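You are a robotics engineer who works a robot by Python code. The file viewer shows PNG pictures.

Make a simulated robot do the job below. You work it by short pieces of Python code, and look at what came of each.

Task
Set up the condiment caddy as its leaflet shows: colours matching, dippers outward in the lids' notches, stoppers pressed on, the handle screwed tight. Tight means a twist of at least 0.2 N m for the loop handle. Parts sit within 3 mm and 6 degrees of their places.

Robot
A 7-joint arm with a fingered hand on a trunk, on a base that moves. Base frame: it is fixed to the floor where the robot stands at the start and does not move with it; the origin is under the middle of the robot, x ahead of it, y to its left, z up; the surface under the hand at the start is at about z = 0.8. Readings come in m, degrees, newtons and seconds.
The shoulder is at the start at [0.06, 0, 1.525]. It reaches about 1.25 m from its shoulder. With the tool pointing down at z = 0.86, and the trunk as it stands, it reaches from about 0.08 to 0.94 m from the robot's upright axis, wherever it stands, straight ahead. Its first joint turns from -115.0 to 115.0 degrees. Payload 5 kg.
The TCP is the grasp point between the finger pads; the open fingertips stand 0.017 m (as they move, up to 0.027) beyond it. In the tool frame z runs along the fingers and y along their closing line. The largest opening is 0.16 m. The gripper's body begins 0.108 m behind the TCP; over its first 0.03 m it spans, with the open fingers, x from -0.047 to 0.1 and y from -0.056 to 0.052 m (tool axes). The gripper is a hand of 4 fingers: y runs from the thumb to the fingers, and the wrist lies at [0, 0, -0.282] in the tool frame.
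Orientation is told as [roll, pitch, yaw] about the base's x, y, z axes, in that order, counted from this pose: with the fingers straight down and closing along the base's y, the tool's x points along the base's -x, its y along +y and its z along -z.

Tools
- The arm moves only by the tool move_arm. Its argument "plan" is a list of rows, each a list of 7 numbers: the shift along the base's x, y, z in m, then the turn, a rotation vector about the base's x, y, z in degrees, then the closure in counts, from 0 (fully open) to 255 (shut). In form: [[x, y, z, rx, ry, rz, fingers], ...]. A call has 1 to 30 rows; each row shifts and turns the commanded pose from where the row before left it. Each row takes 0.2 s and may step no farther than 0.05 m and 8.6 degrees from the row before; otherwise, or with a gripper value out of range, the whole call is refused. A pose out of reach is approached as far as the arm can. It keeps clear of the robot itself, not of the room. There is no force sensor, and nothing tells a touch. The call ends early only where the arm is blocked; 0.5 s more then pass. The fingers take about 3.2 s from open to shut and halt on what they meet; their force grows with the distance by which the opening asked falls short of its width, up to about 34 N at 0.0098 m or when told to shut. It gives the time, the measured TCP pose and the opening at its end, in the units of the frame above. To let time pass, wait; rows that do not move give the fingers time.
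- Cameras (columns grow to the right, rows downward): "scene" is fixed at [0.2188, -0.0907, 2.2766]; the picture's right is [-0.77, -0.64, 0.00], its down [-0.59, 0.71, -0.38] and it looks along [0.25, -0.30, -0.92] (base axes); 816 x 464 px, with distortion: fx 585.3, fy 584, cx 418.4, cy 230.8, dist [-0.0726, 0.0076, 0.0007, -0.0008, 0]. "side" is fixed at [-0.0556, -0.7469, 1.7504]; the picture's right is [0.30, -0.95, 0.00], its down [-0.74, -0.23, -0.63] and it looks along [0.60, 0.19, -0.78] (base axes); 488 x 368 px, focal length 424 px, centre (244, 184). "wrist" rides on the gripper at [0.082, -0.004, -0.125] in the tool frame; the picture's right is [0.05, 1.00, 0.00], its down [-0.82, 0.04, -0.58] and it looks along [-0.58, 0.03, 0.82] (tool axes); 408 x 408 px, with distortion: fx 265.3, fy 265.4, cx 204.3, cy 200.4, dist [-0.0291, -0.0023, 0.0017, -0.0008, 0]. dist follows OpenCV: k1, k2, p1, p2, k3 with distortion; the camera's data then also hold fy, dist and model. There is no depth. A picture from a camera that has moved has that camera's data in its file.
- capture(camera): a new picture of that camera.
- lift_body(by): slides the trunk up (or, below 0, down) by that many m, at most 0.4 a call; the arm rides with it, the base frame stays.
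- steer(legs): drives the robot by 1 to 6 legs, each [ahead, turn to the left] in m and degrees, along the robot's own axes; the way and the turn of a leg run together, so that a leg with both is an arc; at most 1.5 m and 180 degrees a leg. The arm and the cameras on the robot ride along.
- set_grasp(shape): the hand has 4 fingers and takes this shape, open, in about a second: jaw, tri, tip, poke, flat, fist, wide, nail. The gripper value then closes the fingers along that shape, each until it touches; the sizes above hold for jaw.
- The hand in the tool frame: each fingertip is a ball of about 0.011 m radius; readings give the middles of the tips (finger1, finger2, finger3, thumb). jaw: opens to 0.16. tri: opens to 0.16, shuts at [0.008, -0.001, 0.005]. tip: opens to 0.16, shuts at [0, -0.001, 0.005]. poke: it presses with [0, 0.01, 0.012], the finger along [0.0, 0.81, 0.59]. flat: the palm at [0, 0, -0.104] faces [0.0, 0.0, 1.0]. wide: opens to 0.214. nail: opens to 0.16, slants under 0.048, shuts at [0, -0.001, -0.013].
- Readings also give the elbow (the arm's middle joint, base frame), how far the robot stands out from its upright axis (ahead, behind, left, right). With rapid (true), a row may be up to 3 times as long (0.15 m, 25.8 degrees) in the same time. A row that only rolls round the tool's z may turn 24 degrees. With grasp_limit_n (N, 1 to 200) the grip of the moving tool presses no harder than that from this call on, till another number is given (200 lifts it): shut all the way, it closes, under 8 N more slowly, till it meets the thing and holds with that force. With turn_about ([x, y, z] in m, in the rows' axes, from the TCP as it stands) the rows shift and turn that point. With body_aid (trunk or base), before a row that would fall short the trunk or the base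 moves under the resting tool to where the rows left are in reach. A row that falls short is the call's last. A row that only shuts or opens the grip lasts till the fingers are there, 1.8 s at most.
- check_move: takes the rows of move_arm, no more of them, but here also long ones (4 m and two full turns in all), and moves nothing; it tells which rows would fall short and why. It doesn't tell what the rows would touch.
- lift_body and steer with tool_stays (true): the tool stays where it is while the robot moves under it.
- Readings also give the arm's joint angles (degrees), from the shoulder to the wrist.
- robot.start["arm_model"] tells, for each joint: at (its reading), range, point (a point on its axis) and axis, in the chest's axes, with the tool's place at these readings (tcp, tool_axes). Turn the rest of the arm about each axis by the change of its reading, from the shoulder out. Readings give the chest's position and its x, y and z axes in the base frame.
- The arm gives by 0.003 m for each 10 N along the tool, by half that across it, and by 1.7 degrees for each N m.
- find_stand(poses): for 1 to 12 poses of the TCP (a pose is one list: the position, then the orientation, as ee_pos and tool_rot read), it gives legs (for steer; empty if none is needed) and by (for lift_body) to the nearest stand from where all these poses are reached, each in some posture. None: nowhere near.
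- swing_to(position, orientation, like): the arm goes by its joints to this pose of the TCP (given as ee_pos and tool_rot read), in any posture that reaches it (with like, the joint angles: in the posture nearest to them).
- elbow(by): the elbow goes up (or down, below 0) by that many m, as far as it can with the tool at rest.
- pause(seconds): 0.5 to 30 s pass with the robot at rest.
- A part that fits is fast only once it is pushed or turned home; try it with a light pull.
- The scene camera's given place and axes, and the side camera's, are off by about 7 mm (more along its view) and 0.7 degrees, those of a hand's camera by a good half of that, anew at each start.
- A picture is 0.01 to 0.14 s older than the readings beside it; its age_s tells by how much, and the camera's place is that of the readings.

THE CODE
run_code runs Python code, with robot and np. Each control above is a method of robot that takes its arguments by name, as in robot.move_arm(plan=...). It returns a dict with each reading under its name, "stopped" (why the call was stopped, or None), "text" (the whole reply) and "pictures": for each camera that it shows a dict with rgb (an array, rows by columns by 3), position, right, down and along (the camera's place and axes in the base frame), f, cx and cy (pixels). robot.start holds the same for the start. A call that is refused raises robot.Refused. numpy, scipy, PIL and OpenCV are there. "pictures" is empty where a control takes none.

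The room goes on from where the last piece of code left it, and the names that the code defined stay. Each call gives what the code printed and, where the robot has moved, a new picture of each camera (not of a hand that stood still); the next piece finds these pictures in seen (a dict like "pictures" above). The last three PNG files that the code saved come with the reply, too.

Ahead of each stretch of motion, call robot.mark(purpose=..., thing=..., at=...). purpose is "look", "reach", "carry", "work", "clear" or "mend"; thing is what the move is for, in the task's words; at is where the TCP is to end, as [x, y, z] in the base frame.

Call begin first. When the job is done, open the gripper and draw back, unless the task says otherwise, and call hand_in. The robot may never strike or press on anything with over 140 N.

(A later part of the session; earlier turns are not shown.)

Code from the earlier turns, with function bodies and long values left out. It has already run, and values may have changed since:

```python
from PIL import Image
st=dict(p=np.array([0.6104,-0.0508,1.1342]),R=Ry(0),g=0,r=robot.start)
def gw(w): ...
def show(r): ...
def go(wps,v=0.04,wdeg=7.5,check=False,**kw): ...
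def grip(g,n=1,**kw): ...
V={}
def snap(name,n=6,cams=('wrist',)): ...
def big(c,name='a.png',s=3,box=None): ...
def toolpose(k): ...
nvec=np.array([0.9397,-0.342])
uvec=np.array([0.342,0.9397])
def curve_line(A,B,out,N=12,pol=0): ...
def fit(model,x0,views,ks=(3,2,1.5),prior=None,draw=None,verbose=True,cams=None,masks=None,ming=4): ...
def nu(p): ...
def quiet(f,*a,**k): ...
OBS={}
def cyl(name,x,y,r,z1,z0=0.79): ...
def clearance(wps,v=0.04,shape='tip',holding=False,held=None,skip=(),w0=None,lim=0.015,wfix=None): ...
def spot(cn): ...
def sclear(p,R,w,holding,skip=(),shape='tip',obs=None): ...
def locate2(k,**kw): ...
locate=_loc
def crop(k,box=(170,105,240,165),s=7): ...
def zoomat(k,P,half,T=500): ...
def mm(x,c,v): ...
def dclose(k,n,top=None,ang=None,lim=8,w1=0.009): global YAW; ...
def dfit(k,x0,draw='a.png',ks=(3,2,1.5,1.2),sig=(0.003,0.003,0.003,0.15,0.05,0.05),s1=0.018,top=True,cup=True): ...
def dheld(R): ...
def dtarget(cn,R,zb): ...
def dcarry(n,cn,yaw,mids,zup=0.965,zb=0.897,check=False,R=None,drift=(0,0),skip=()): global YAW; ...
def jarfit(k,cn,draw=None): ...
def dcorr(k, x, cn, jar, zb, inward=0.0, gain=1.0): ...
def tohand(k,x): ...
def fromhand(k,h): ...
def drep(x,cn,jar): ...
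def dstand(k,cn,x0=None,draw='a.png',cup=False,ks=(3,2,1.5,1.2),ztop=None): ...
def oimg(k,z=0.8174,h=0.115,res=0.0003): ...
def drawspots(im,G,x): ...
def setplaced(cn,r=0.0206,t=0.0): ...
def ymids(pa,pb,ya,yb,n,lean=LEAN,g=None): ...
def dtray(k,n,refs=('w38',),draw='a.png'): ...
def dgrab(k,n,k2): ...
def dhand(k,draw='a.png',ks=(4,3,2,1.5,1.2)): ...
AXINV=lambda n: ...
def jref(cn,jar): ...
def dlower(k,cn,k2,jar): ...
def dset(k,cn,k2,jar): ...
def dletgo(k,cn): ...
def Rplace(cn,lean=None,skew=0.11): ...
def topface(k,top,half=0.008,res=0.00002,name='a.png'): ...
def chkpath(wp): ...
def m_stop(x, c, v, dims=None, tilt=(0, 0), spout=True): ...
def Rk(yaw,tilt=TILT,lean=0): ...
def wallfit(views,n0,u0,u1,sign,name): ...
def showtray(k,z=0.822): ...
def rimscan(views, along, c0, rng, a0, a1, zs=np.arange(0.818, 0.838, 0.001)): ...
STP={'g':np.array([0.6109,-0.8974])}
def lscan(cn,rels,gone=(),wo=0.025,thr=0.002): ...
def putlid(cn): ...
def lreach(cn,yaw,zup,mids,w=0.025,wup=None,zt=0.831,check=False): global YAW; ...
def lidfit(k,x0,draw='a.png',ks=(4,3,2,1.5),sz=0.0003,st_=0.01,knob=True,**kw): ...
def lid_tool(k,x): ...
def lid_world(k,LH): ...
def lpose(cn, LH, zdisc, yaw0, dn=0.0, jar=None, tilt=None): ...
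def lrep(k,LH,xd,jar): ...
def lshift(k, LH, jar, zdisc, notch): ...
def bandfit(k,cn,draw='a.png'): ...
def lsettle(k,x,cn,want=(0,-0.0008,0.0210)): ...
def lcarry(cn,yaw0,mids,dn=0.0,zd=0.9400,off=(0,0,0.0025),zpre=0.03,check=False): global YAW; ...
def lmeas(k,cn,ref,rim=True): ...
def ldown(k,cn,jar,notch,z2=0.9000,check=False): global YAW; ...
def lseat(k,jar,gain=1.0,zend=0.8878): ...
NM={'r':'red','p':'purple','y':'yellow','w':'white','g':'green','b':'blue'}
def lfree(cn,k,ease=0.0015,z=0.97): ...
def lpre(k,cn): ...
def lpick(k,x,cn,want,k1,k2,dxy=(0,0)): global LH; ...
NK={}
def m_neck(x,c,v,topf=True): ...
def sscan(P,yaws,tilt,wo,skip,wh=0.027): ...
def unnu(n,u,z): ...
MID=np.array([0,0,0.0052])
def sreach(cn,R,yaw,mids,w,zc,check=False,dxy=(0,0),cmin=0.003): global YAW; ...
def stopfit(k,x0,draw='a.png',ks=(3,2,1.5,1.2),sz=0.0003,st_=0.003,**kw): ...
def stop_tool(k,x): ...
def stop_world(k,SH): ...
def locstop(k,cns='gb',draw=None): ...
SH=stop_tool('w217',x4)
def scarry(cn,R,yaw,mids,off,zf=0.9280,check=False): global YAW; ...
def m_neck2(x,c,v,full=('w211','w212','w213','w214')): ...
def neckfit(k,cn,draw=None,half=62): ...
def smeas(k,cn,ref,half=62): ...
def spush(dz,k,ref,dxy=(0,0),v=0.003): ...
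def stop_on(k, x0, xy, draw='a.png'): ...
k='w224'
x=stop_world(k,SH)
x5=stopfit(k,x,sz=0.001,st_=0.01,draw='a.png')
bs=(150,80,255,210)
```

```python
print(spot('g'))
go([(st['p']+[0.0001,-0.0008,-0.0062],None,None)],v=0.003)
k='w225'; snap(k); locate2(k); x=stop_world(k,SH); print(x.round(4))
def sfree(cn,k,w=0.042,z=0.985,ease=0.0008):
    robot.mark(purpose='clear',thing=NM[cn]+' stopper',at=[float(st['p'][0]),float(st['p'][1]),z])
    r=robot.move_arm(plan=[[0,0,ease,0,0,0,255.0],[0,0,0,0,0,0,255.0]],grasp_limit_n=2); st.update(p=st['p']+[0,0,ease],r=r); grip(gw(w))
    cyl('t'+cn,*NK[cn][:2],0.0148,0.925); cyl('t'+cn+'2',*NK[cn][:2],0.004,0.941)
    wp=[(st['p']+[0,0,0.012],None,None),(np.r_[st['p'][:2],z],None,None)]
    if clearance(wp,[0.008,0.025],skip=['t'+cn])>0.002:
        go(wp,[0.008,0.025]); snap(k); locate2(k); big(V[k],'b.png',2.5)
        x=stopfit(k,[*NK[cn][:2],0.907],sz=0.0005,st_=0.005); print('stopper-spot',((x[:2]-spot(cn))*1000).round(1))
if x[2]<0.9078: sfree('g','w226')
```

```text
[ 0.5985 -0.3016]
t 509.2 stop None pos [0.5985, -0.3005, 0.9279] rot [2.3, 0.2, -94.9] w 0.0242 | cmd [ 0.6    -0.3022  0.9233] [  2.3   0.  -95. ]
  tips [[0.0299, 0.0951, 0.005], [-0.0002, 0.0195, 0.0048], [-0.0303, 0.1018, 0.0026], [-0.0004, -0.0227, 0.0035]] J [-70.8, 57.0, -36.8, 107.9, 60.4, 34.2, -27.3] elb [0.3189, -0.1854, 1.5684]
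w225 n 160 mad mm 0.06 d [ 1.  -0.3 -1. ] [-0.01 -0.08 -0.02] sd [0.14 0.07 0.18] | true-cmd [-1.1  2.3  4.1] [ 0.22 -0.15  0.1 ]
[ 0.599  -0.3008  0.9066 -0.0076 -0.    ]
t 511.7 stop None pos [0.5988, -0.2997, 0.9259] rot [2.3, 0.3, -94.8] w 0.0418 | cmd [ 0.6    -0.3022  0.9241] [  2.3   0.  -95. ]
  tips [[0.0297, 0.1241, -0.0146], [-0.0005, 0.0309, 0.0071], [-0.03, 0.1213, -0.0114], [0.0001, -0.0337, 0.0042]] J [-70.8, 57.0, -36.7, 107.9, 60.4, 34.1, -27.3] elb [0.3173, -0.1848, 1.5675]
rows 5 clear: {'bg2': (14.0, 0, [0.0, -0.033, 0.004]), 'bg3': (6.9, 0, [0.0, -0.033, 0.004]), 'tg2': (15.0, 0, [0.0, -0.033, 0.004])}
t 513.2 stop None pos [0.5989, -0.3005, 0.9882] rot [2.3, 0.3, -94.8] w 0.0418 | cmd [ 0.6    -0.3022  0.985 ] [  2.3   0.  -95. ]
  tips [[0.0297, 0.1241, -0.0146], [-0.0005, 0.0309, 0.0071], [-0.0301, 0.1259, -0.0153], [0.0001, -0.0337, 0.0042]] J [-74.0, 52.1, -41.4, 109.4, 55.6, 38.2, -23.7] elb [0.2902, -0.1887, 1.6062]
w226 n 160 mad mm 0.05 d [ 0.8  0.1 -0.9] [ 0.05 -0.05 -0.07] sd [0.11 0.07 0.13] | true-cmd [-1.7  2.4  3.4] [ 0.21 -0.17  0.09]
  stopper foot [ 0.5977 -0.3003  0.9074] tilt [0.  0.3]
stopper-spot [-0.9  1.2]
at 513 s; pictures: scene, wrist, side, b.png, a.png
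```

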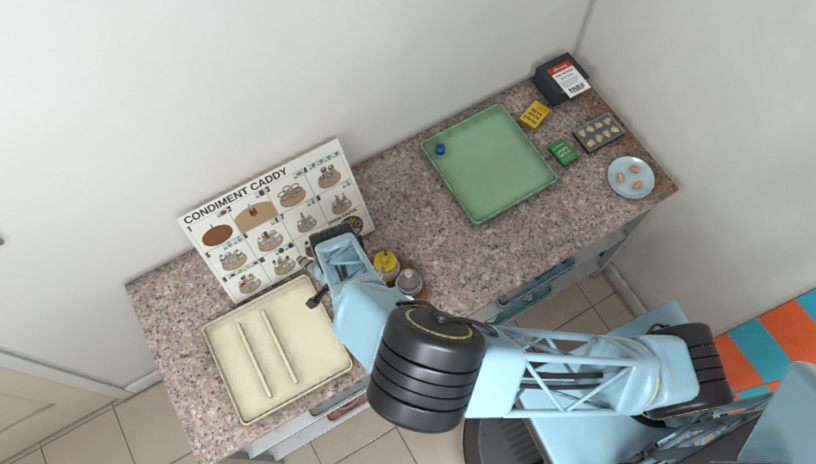

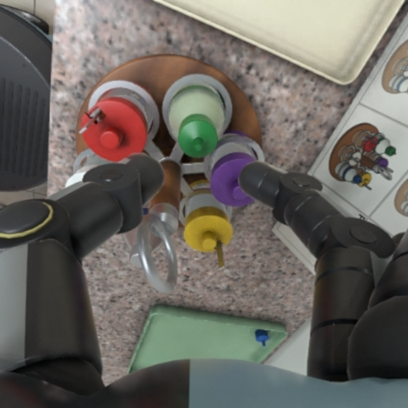

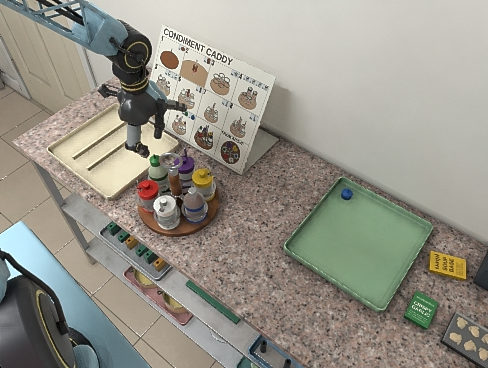

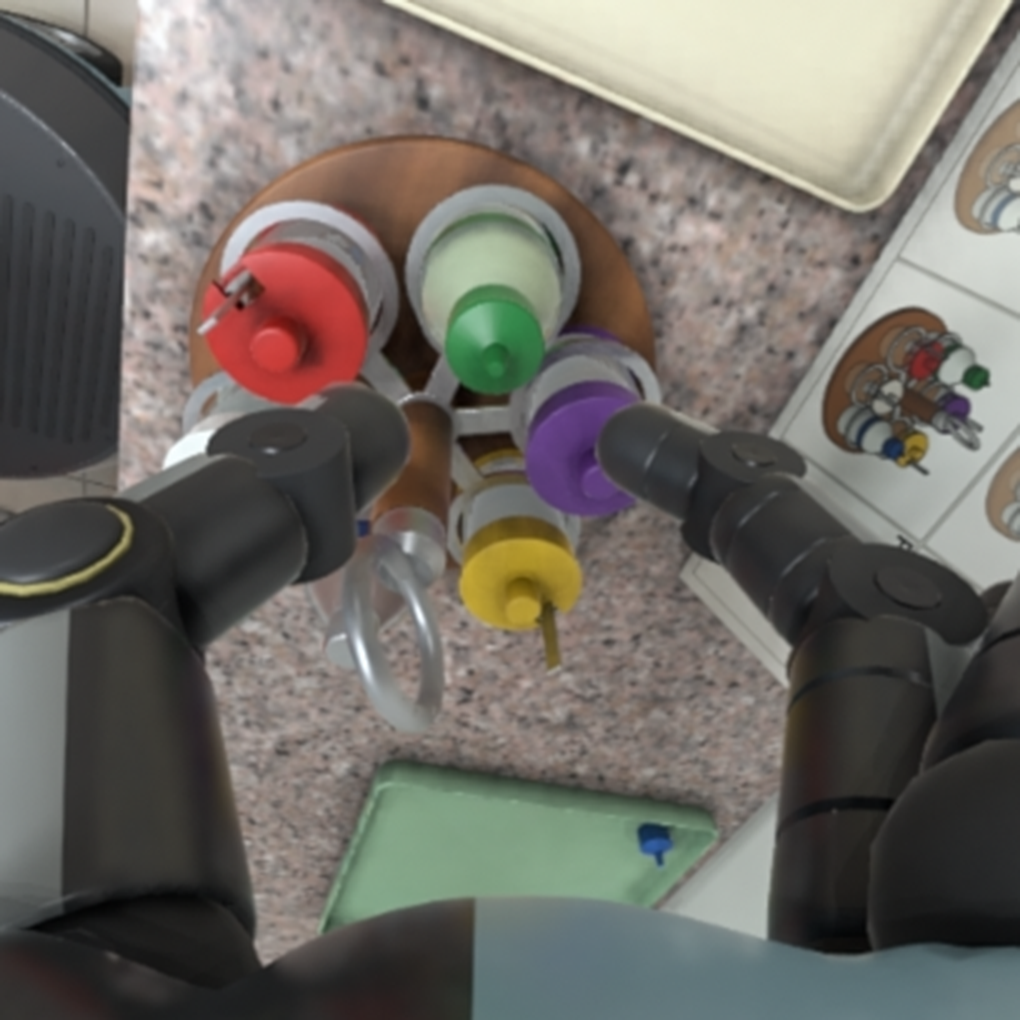

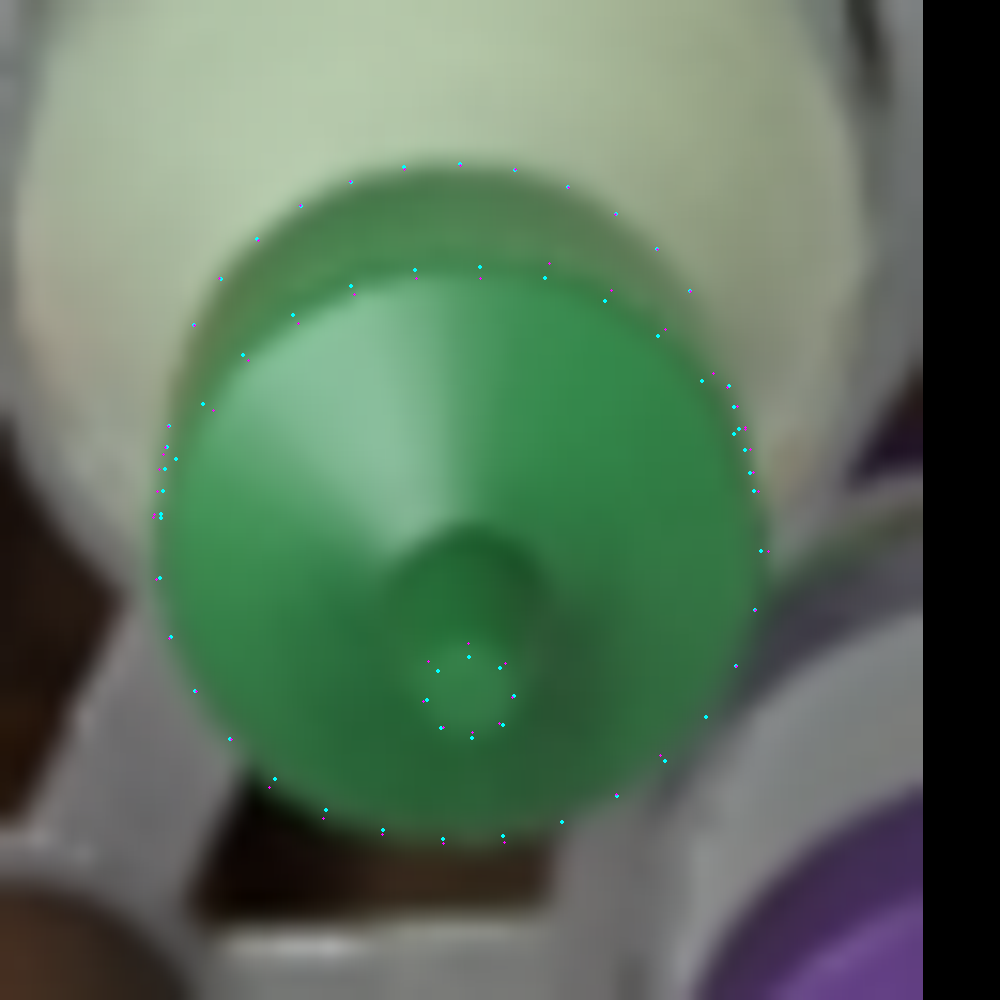

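```python
locstop('w217','b')
def m_tray(x,c,v):
    nB,uL,z=x[:3]; L=[]
    N=np.r_[nvec,0]; U=np.r_[uvec,0]
    if v in('w215','w216'): L.append(curve_line(unnu(nB,-0.68,z),unnu(nB,-0.52,z),N,30))
    if v=='w217': L.append(curve_line(unnu(nB,-0.68,z),unnu(nB,-0.50,z),N,30))
    if v in('w201','w203','w188'): L.append(curve_line(unnu(nB,-0.64,z),unnu(nB,-0.585,z),N,20))
    if v in('w201','w203'): L.append(curve_line(unnu(0.89,uL,z),unnu(0.965 if v=='w201' else 0.94,uL,z),U,20))
    if v in('w188','w185'): L.append(curve_line(unnu(0.83,uL,z),unnu(0.89,uL,z),U,20))
    if v in('w226','w218'): L.append(curve_line(unnu(nB,-0.52,z),unnu(nB,-0.49,z),N,8))
    return L
xt=fit(m_tray,[0.9965,-0.470,0.823],['w215','w217','w201','w203','w188','w185'],ks=(3,2,1.5),ming=3,draw='a.png')
Image.fromarray(np.hstack([zoomat(k,np.r_[STP['b'],0.81],h,600) for k,h in (('w217',45),('w226',30))])).save('b.png')
```

```text
w217 d [ 0.7 -1.8  0.3] true-cmd [0.3 0.3 3.3]
x [ 0.9963 -0.4703  0.8225] sd(mm) [0.05 0.13 0.1 ] n 189 mad px 0.42
at 513 s; pictures: a.png, b.png
```

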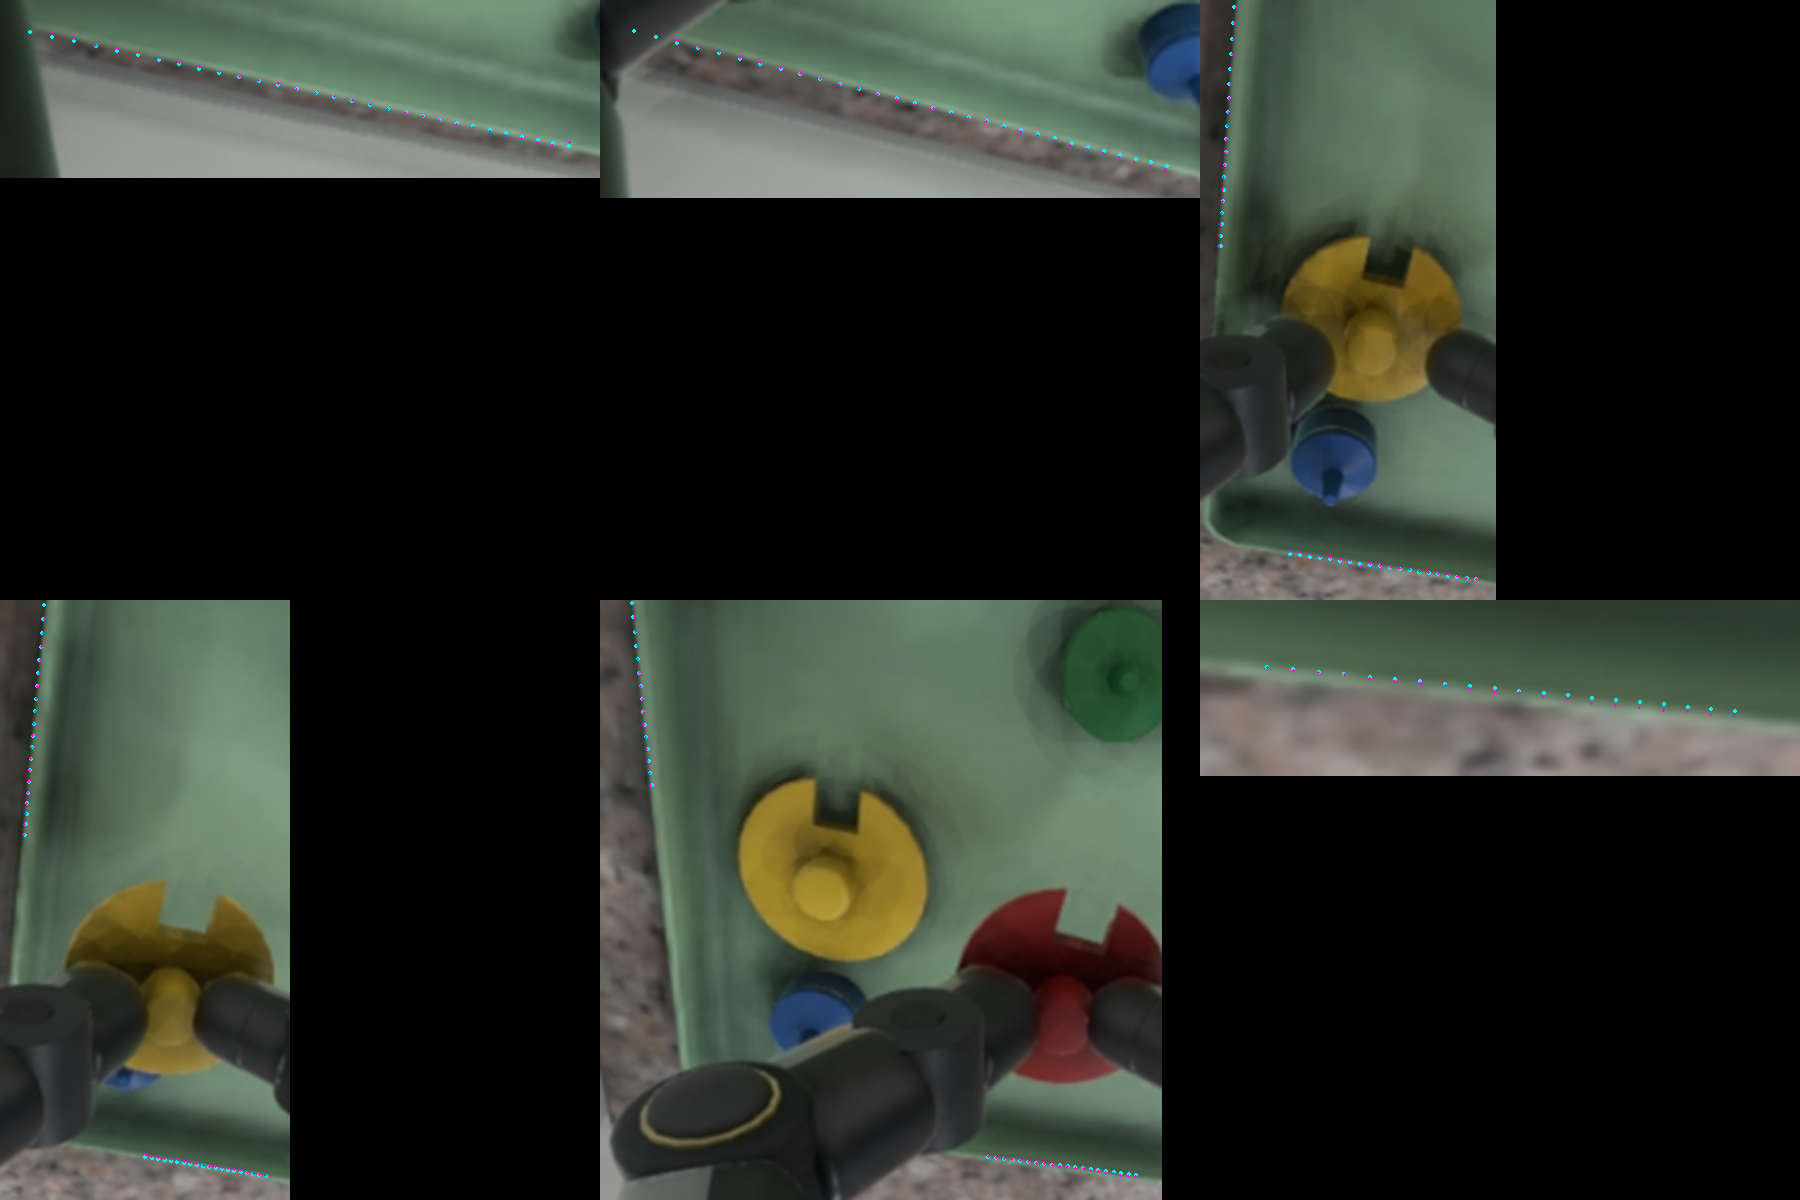

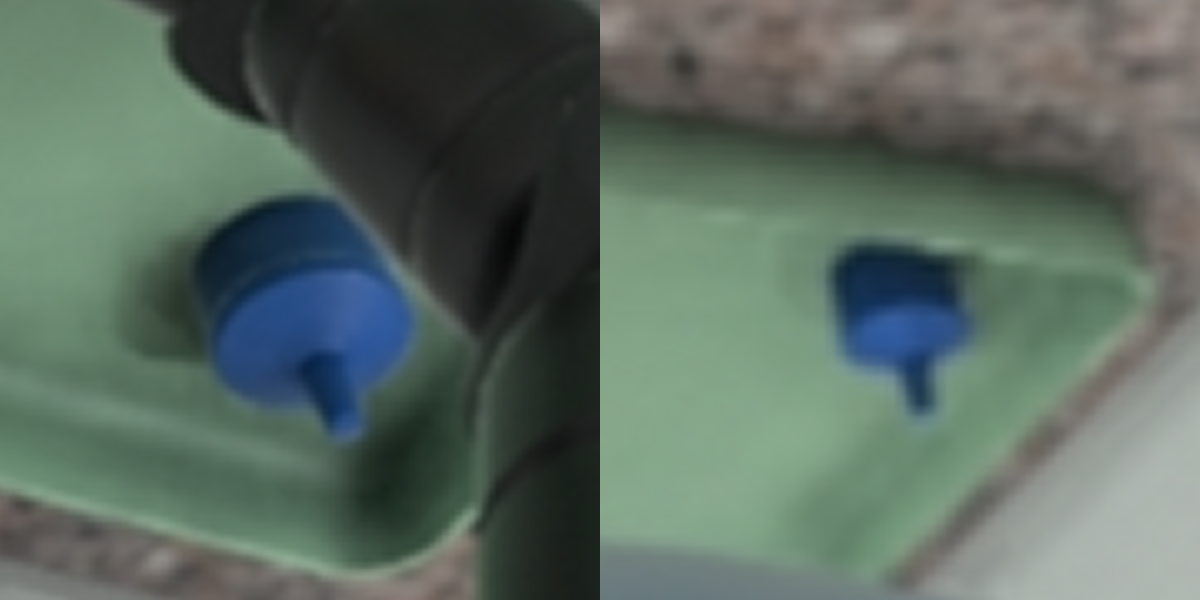

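```python
OBS['gB']=('box',0.9915,0.997,-0.75,-0.469,0.79,0.8225); OBS['gL']=('box',0.695,0.997,-0.4745,-0.469,0.79,0.8225)
sk=['sb','sb2','gfloor','table']
for ln in (-6,-10,-14):
    print('lean',ln)
    for y in (-248,-245,-243,-240):
        R=Rk(y,0.5,ln); p=np.r_[STP['b'],0.8168]-R@MID
        print('  tray',y,[(round(float(a)*1000,1),b) for a,b in (sclear(p,R,0.0365,False,skip=sk),sclear(p,R,0.026,True,skip=sk),sclear(p,R,0.0365,False,obs={'wall':OBS['wall']}))])
    for y in (-290,-285,-280,-275,-270):
        R=Rk(y,0.5,ln); p=np.r_[NK['b'][:2],0.9215]-R@MID
        print('  caddy',y,[(round(float(a)*1000,1),b) for a,b in (sclear(p,R,0.042,False,skip=['bb','bb2','bb3']),sclear(p,R,0.025,True,skip=['bb','bb2','bb3']),sclear(p+[0,0,0.04],R,0.042,False,skip=['bb','bb2','bb3']))])
Rb=Rk(-243,0.5,-10)
mids=[(np.array([0.607,-0.305,1.02]),None,None),(np.array([0.625,-0.38,1.045]),Rk(-115,2),gw(0.0365)),(np.array([0.65,-0.56,1.03]),Rk(-185,1,-4),None),(np.array([0.685,-0.73,0.965]),Rk(-237,0.5,-9),None)]
sreach('b',Rb,-243,mids,0.0365,0.8290,check=True)
```

```text
lean -6
  tray -248 [(-0.8, 'gB'), (2.7, 'gB'), (15.6, 'wall')]
  tray -245 [(0.3, 'gB'), (3.7, 'gB'), (13.2, 'wall')]
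  tray -243 [(0.4, 'gL'), (3.9, 'gL'), (11.7, 'wall')]
  tray -240 [(-0.7, 'gL'), (3.0, 'gL'), (9.5, 'wall')]
  caddy -290 [(23.7, 'jy'), (4.4, 'Dw'), (32.8, 'loop')]
  caddy -285 [(23.0, 'jy'), (9.7, 'Dw'), (29.3, 'loop')]
  caddy -280 [(22.4, 'jy'), (15.7, 'Dw'), (25.8, 'loop')]
  caddy -275 [(20.1, 'loop'), (17.8, 'loop'), (22.3, 'loop')]
  caddy -270 [(15.6, 'loop'), (13.4, 'loop'), (18.8, 'loop')]
lean -10
  tray -248 [(-0.4, 'gB'), (3.1, 'gB'), (22.1, 'wall')]
  tray -245 [(0.5, 'gL'), (3.8, 'gL'), (20.1, 'wall')]
  tray -243 [(-0.2, 'gL'), (3.3, 'gL'), (18.8, 'wall')]
  tray -240 [(-1.2, 'gL'), (2.4, 'gL'), (17.0, 'wall')]
  caddy -290 [(23.7, 'jy'), (3.5, 'Dw'), (30.9, 'loop')]
  caddy -285 [(22.9, 'jy'), (8.4, 'Dw'), (27.4, 'loop')]
  caddy -280 [(21.0, 'loop'), (14.5, 'Dw'), (23.9, 'loop')]
  caddy -275 [(16.4, 'loop'), (14.1, 'loop'), (20.4, 'loop')]
  caddy -270 [(11.9, 'loop'), (9.7, 'loop'), (16.9, 'loop')]
lean -14
  tray -248 [(0.0, 'gB'), (3.6, 'gB'), (28.9, 'wall')]
  tray -245 [(-0.1, 'gL'), (3.0, 'gL'), (27.2, 'wall')]
  tray -243 [(-0.7, 'gL'), (2.5, 'gL'), (26.2, 'wall')]
  tray -240 [(-1.7, 'gL'), (1.8, 'gL'), (24.7, 'wall')]
  caddy -290 [(20.8, 'loop'), (2.2, 'Dw'), (29.1, 'loop')]
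  caddy -285 [(20.3, 'loop'), (7.4, 'Dw'), (25.6, 'loop')]
  caddy -280 [(16.0, 'loop'), (12.9, 'Dw'), (22.0, 'loop')]
  caddy -275 [(11.8, 'loop'), (9.6, 'loop'), (18.5, 'loop')]
  caddy -270 [(7.5, 'loop'), (5.1, 'loop'), (14.9, 'loop')]
rows 28 clear: {'gB': (4.8, 27, [0.0, -0.031, 0.004]), 'gL': (5.6, 27, [0.0, -0.031, 0.004]), 'gfloor': (13.9, 27, [0.0, -0.031, 0.004]), 'sb': (5.8, 27, [0.0, 0.028, 0.006]), 'sb2': (14.1, 26, [0.0, -0.031, 0.004])}
every row is in reach
at 513 s; pictures: scene, wrist, side
```

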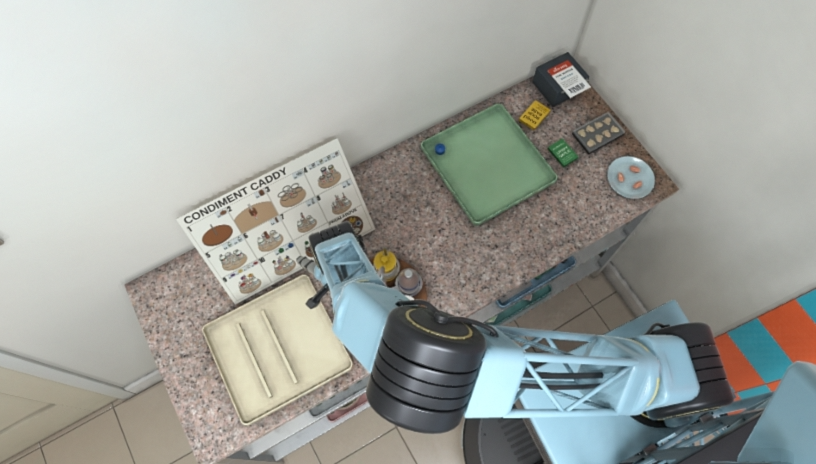

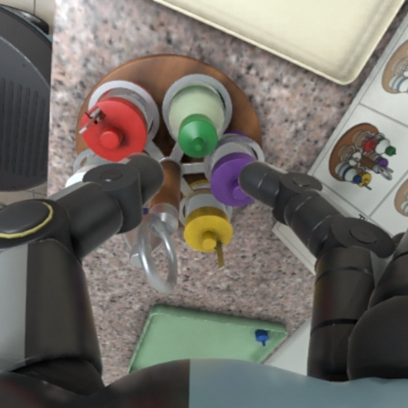

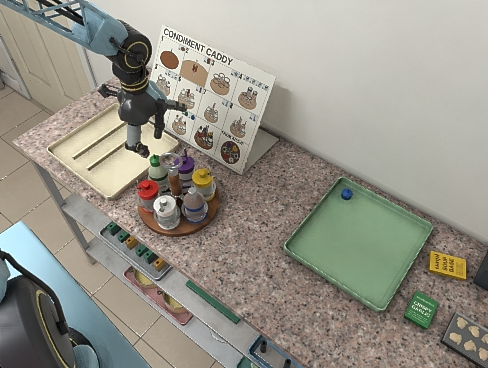

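```python
Rb=Rk(-245,0.5,-9)
mids=[(np.array([0.607,-0.305,1.02]),None,None),(np.array([0.625,-0.38,1.045]),Rk(-115,2),gw(0.036)),(np.array([0.65,-0.56,1.03]),Rk(-185,1,-4),None),(np.array([0.685,-0.73,0.965]),Rk(-238,0.5,-8),None)]
ok=sreach('b',Rb,-245,mids,0.036,0.8280,dxy=(-0.0003,-0.0025))
def spre(k):
    snap(k); locate(k); big(V[k],'b.png',2.5)
    x=stopfit(k,[*STP['b'],0.8025]); p,R=toolpose(k); tp=[p+R@np.array(t) for t in st['r']['fingertips']]
    print('finger',tp[1].round(4),'thumb',tp[3].round(4),'thumb n,u',nu(tp[3]).round(4),'stopper n,u',nu(x[:3]).round(4))
    e=(tp[3]-tp[1])[:2]; e/=np.linalg.norm(e); t=np.array([-e[1],e[0]])
    print('gaps finger %.1f thumb %.1f side %.1f'%(((x[:2]-tp[1][:2])@e-0.025)*1000,((tp[3][:2]-x[:2])@e-0.0271)*1000,(x[:2]-(tp[1]+tp[3])[:2]/2)@t*1000)); return x,tp,e,t
if ok: xs,tp,e_,t_=spre('w227')
```

```text
rows 30 clear: {'gB': (3.3, 29, [0.0, -0.03, 0.004]), 'gL': (8.2, 29, [0.0, -0.032, -0.001]), 'gfloor': (12.9, 29, [0.0, -0.03, 0.004]), 'sb': (4.3, 29, [0.0, -0.03, 0.004]), 'sb2': (12.5, 28, [0.0, -0.03, 0.004])}
every row is in reach
t 519.1 stop None pos [0.7186, -0.8098, 0.8354] rot [0.7, 8.9, 114.8] w 0.0374 | cmd [ 0.7213 -0.8109  0.8331] [  0.5   9.  115. ]
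  tips [[0.0301, 0.1221, -0.0124], [0.0003, 0.0283, 0.0058], [-0.0297, 0.1221, -0.0136], [0.0003, -0.032, 0.0041]] J [-36.3, 86.4, -58.9, 77.1, 77.0, 51.9, 92.4] elb [0.4833, -0.4232, 1.3301]
w227 n 62 mad mm 0.05 d [-0.   0.7  0.1] [ 0.07 -0.03 -0.05] sd [0.32 0.24 0.37] | true-cmd [-0.6  0.9  0.5] [-0.06  0.29 -0.17]
  stopper foot [ 0.7216 -0.8093  0.8025] tilt [0. 0.]
finger [ 0.6955 -0.8229  0.8284] thumb [ 0.7502 -0.7975  0.8292] thumb n,u [ 0.9777 -0.4928] stopper n,u [ 0.9549 -0.5137]
gaps finger 4.4 thumb 3.8 side 1.3
at 519 s; pictures: scene, wrist, side, b.png, a.png
```

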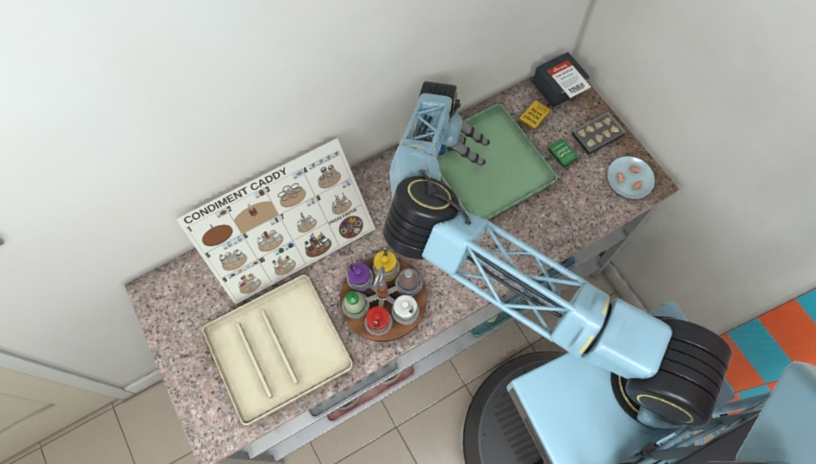

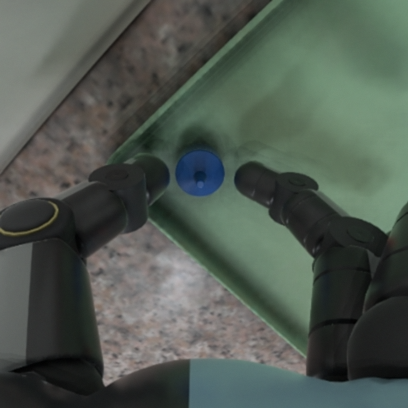

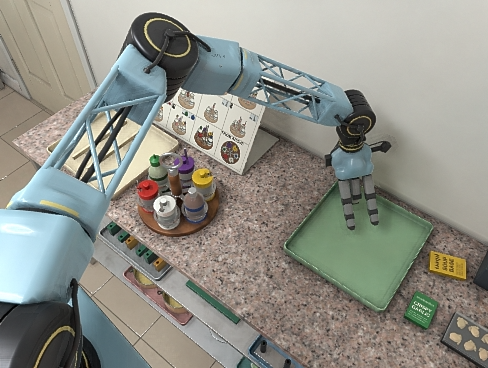

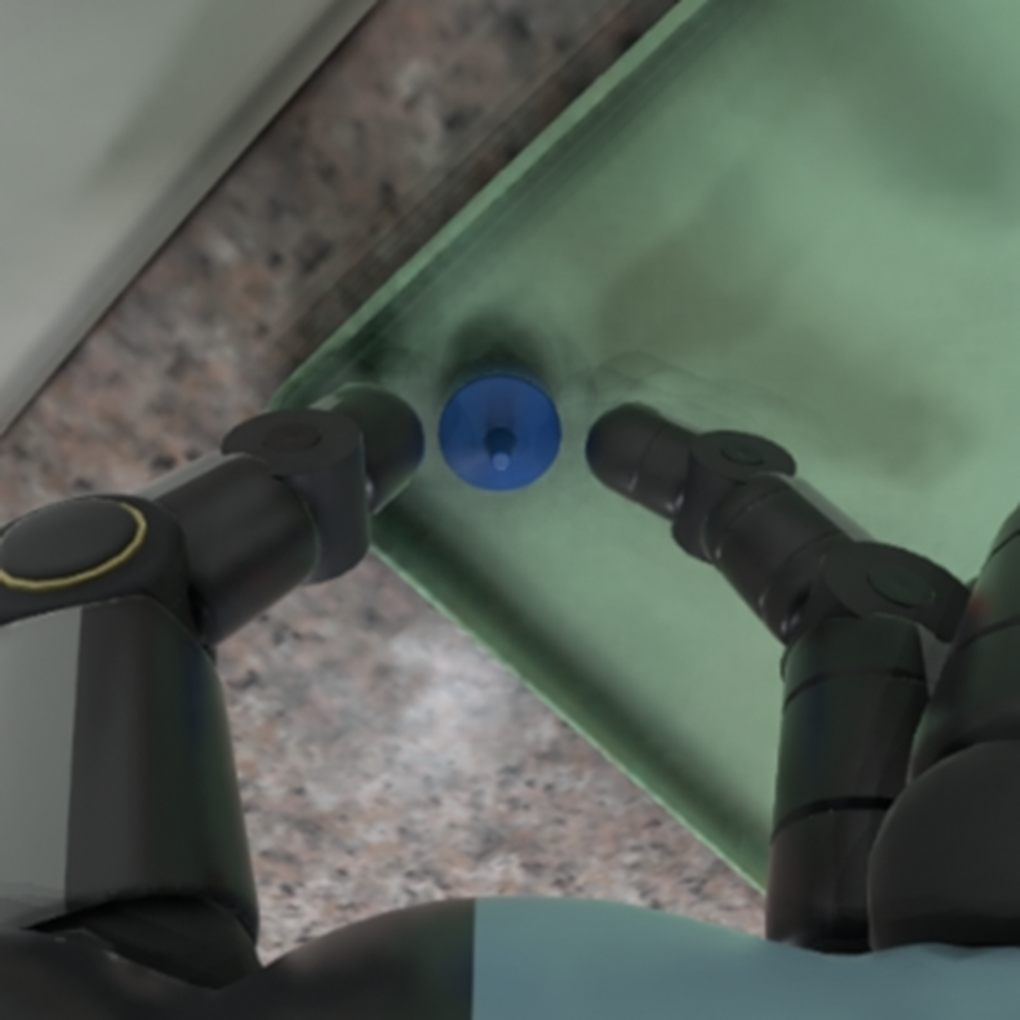

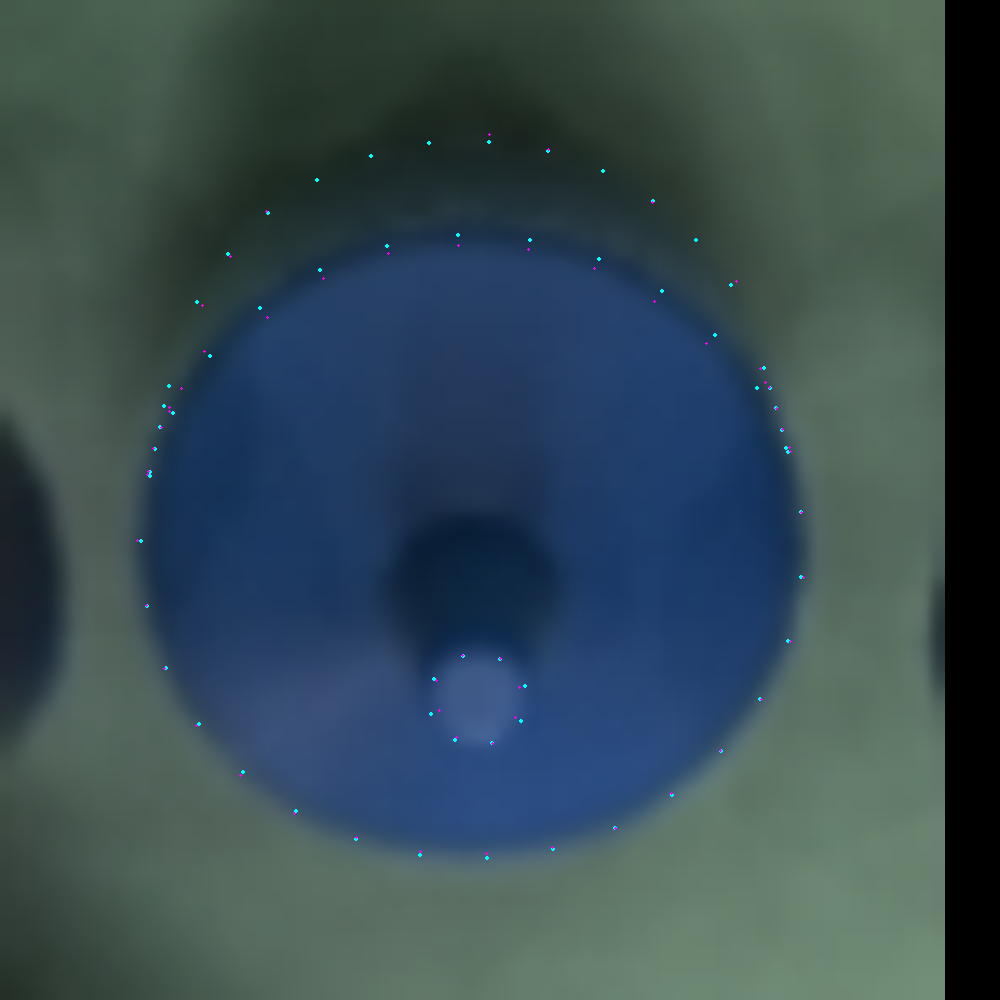

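```python
d=np.r_[0.0013*t_-0.0015*e_,0]
go([(st['p']+d+[0,0,-0.003],None,None),(st['p']+d+[0,0,-0.0122],None,None)],v=[0.003,0.004])
xs,tp,e_,t_=spre('w228')
```

```text
t 520.4 stop None pos [0.7198, -0.8094, 0.8235] rot [0.7, 8.8, 114.9] w 0.0371 | cmd [ 0.7194 -0.8103  0.8209] [  0.5   9.  115. ]
  tips [[0.0301, 0.1221, -0.0124], [0.0003, 0.0283, 0.0058], [-0.0297, 0.1221, -0.0136], [0.0003, -0.032, 0.0041]] J [-36.0, 86.9, -58.2, 76.7, 77.3, 51.2, 92.4] elb [0.4849, -0.427, 1.3213]
w228 n 36 mad mm 0.06 d [ 1.5 -0.2 -0.4] [ 0.04 -0.07 -0.03] sd [0.35 0.31 0.42] | true-cmd [0.6 2.  2.1] [ 0.05  0.22 -0.16]
  stopper foot [ 0.7215 -0.8092  0.8024] tilt [-0. -0.]
finger [ 0.6948 -0.8213  0.8177] thumb [ 0.7495 -0.7958  0.8186] thumb n,u [ 0.9764 -0.4915] stopper n,u [ 0.9547 -0.5136]
gaps finger 4.3 thumb 3.9 side -0.3
at 520 s; pictures: scene, wrist, side, b.png, a.png
```

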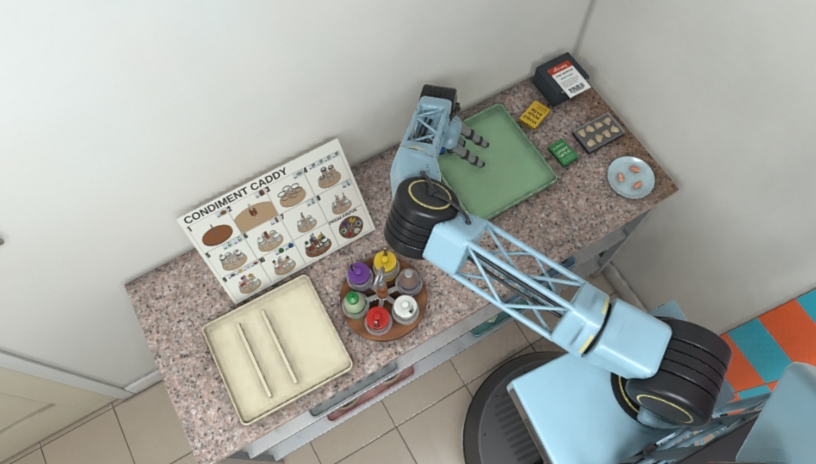

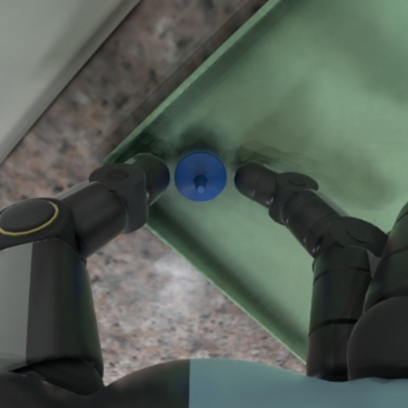

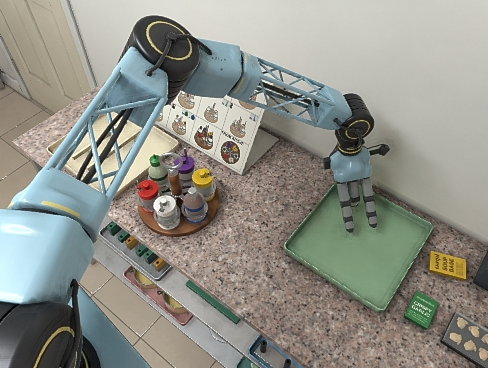

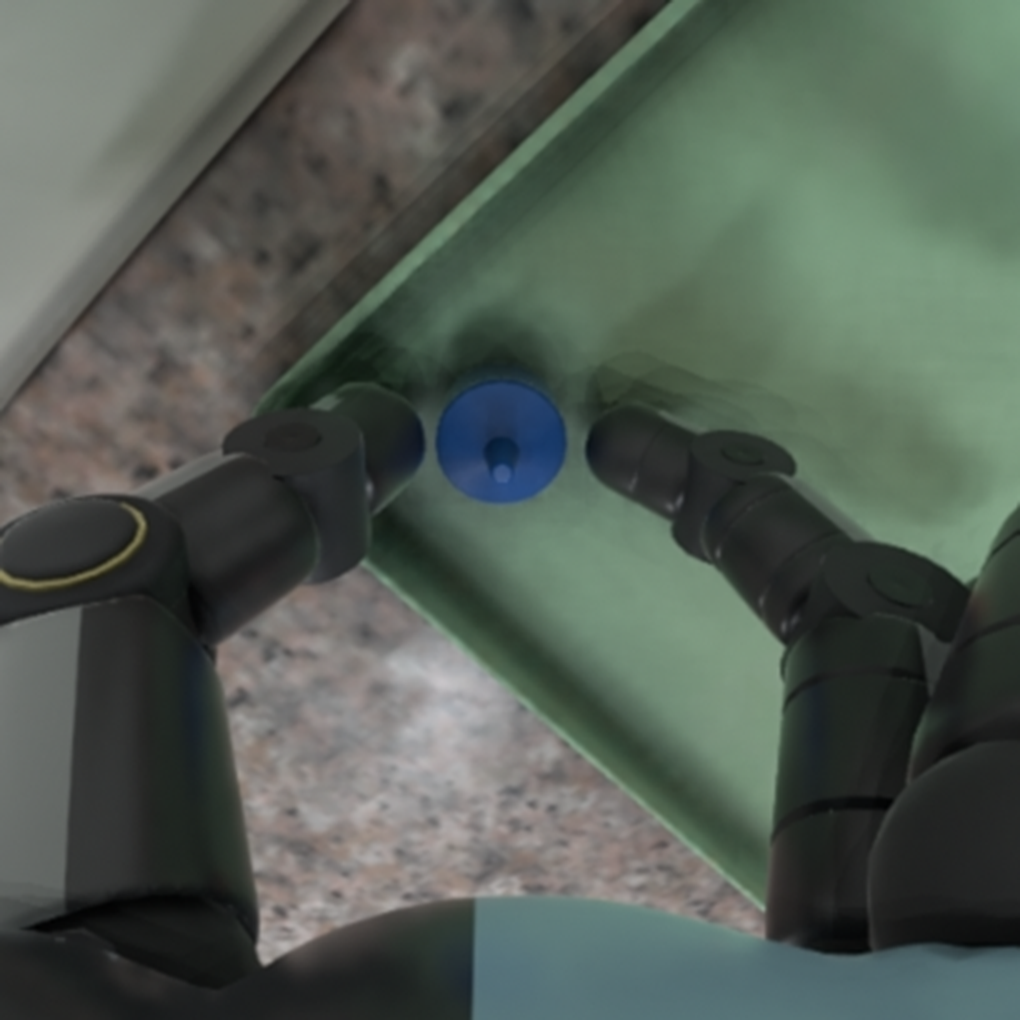

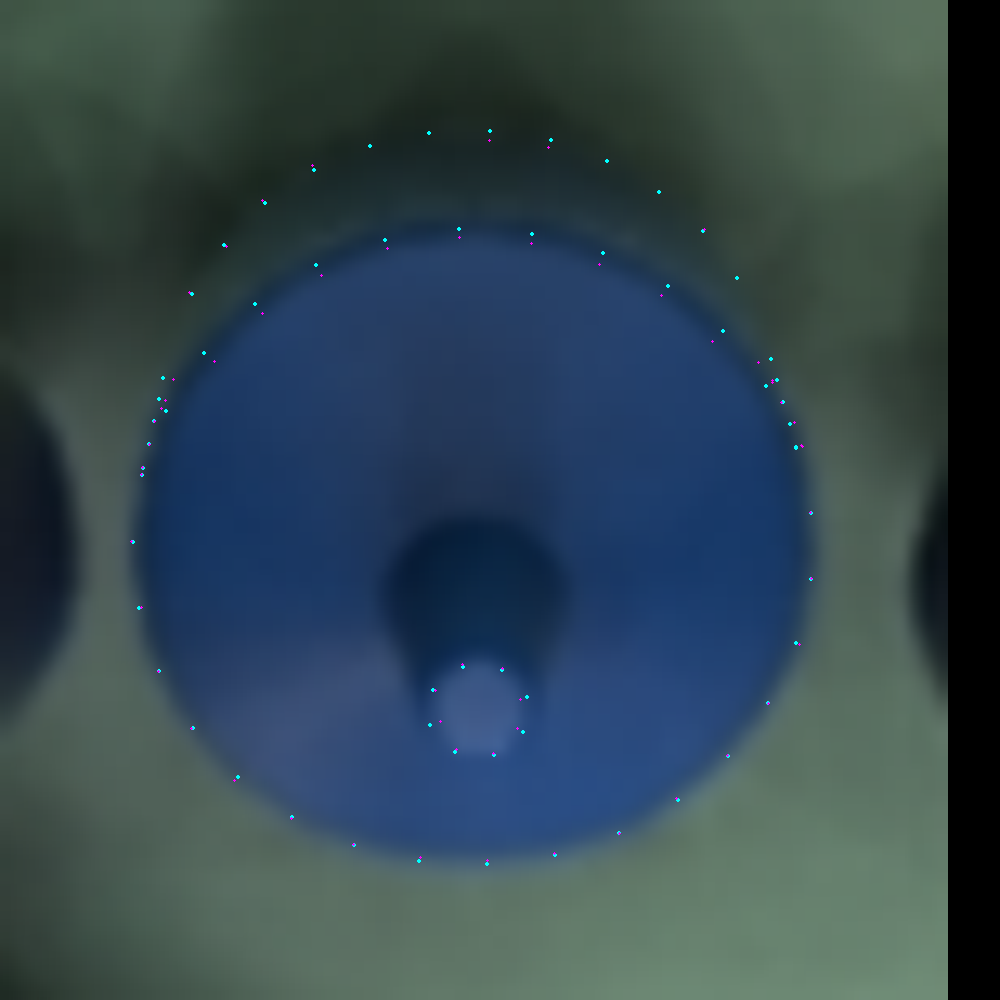

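```python
r=robot.move_arm(plan=[[0,0,-0.0013,0,0,0,st['g']],[0,0,0,0,0,0,255.0]],grasp_limit_n=20); st.update(p=st['p']+[0,0,-0.0013],g=255.0,r=r); show(r)
snap('w229'); locate('w229')
xs=stopfit('w229',xs[:3],draw='c.png'); SH=stop_tool('w229',xs); print(SH)
p,R=toolpose('w229'); tp=np.array(st['r']['fingertips']); print('tips',[(p+R@t).round(4) for t in tp]); gap=tp[1,1]-tp[3,1]
if 0.044<gap<0.054 and SH[0][2]<0.0225:
    for q in ('sb','sb2'): OBS.pop(q,None)
    robot.mark(purpose='carry',thing='blue stopper',at=[float(NK['b'][0]),float(NK['b'][1]),0.927])
    go([(st['p']+[-0.001,0,0.012],None,None),(st['p']+[-0.008,0.0,0.05],None,None)],v=[0.008,0.025])
    snap('w230'); locate('w230')
    x4=stopfit('w230',stop_world('w230',SH),sz=0.0003,st_=0.02); print(stop_tool('w230',x4))
    bs=(165,130,240,210); Image.fromarray(np.hstack([crop(q,bs,8) for q in ('w229','w230')])).save('b.png')
else: print('gap',gap)
```

```text
t 521.6 stop None pos [0.7195, -0.809, 0.8228] rot [0.4, 8.8, 114.8] w 0.026 | cmd [ 0.7194 -0.8103  0.8196] [  0.5   9.  115. ]
  tips [[0.0304, 0.1173, -0.0079], [0.0, 0.0221, 0.006], [-0.0295, 0.1165, -0.0077], [0.0001, -0.0263, 0.0044]] J [-35.9, 86.9, -58.0, 76.8, 77.5, 51.0, 92.2] elb [0.4856, -0.4285, 1.3253]
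w229 n 34 mad mm 0.06 d [0.7 0.6 0. ] [ 0.06 -0.02 -0.02] sd [0.35 0.31 0.43] | true-cmd [1.8 2.3 3.5] [ 0.07 -0.06 -0.13]
  stopper foot [ 0.7226 -0.8089  0.8024] tilt [-0.  0.]
(array([-0.0019, -0.001 ,  0.0207]), array([ 0.1549,  0.0076, -0.9879]))
tips [array([ 0.6269, -0.8833,  0.8365]), array([ 0.7015, -0.8181,  0.8174]), array([ 0.6028, -0.8293,  0.827 ]), array([ 0.7454, -0.7977,  0.8186])]
t 523.3 stop None pos [0.7103, -0.8078, 0.8707] rot [0.5, 9.0, 114.9] w 0.0254 | cmd [ 0.7114 -0.8103  0.8696] [  0.5   9.  115. ]
  tips [[0.0295, 0.1009, 0.0019], [0.0, 0.0221, 0.006], [-0.03, 0.0949, 0.0049], [0.0001, -0.0263, 0.0044]] J [-37.7, 84.8, -60.4, 80.4, 78.1, 52.9, 90.4] elb [0.4823, -0.4118, 1.359]
w230 n 160 mad mm 0.05 d [1.  0.5 0.3] [-0.09 -0.01 -0.17] sd [0.19 0.14 0.22] | true-cmd [0.3 2.9 0.4] [-0.11  0.08 -0.09]
  stopper foot [ 0.7128 -0.8085  0.8493] tilt [ 0.6 -1. ]
(array([-0.0019, -0.0008,  0.0206]), array([ 0.1776,  0.009 , -0.9841]))
at 523 s; pictures: scene, wrist, side, c.png, a.png, b.png
```

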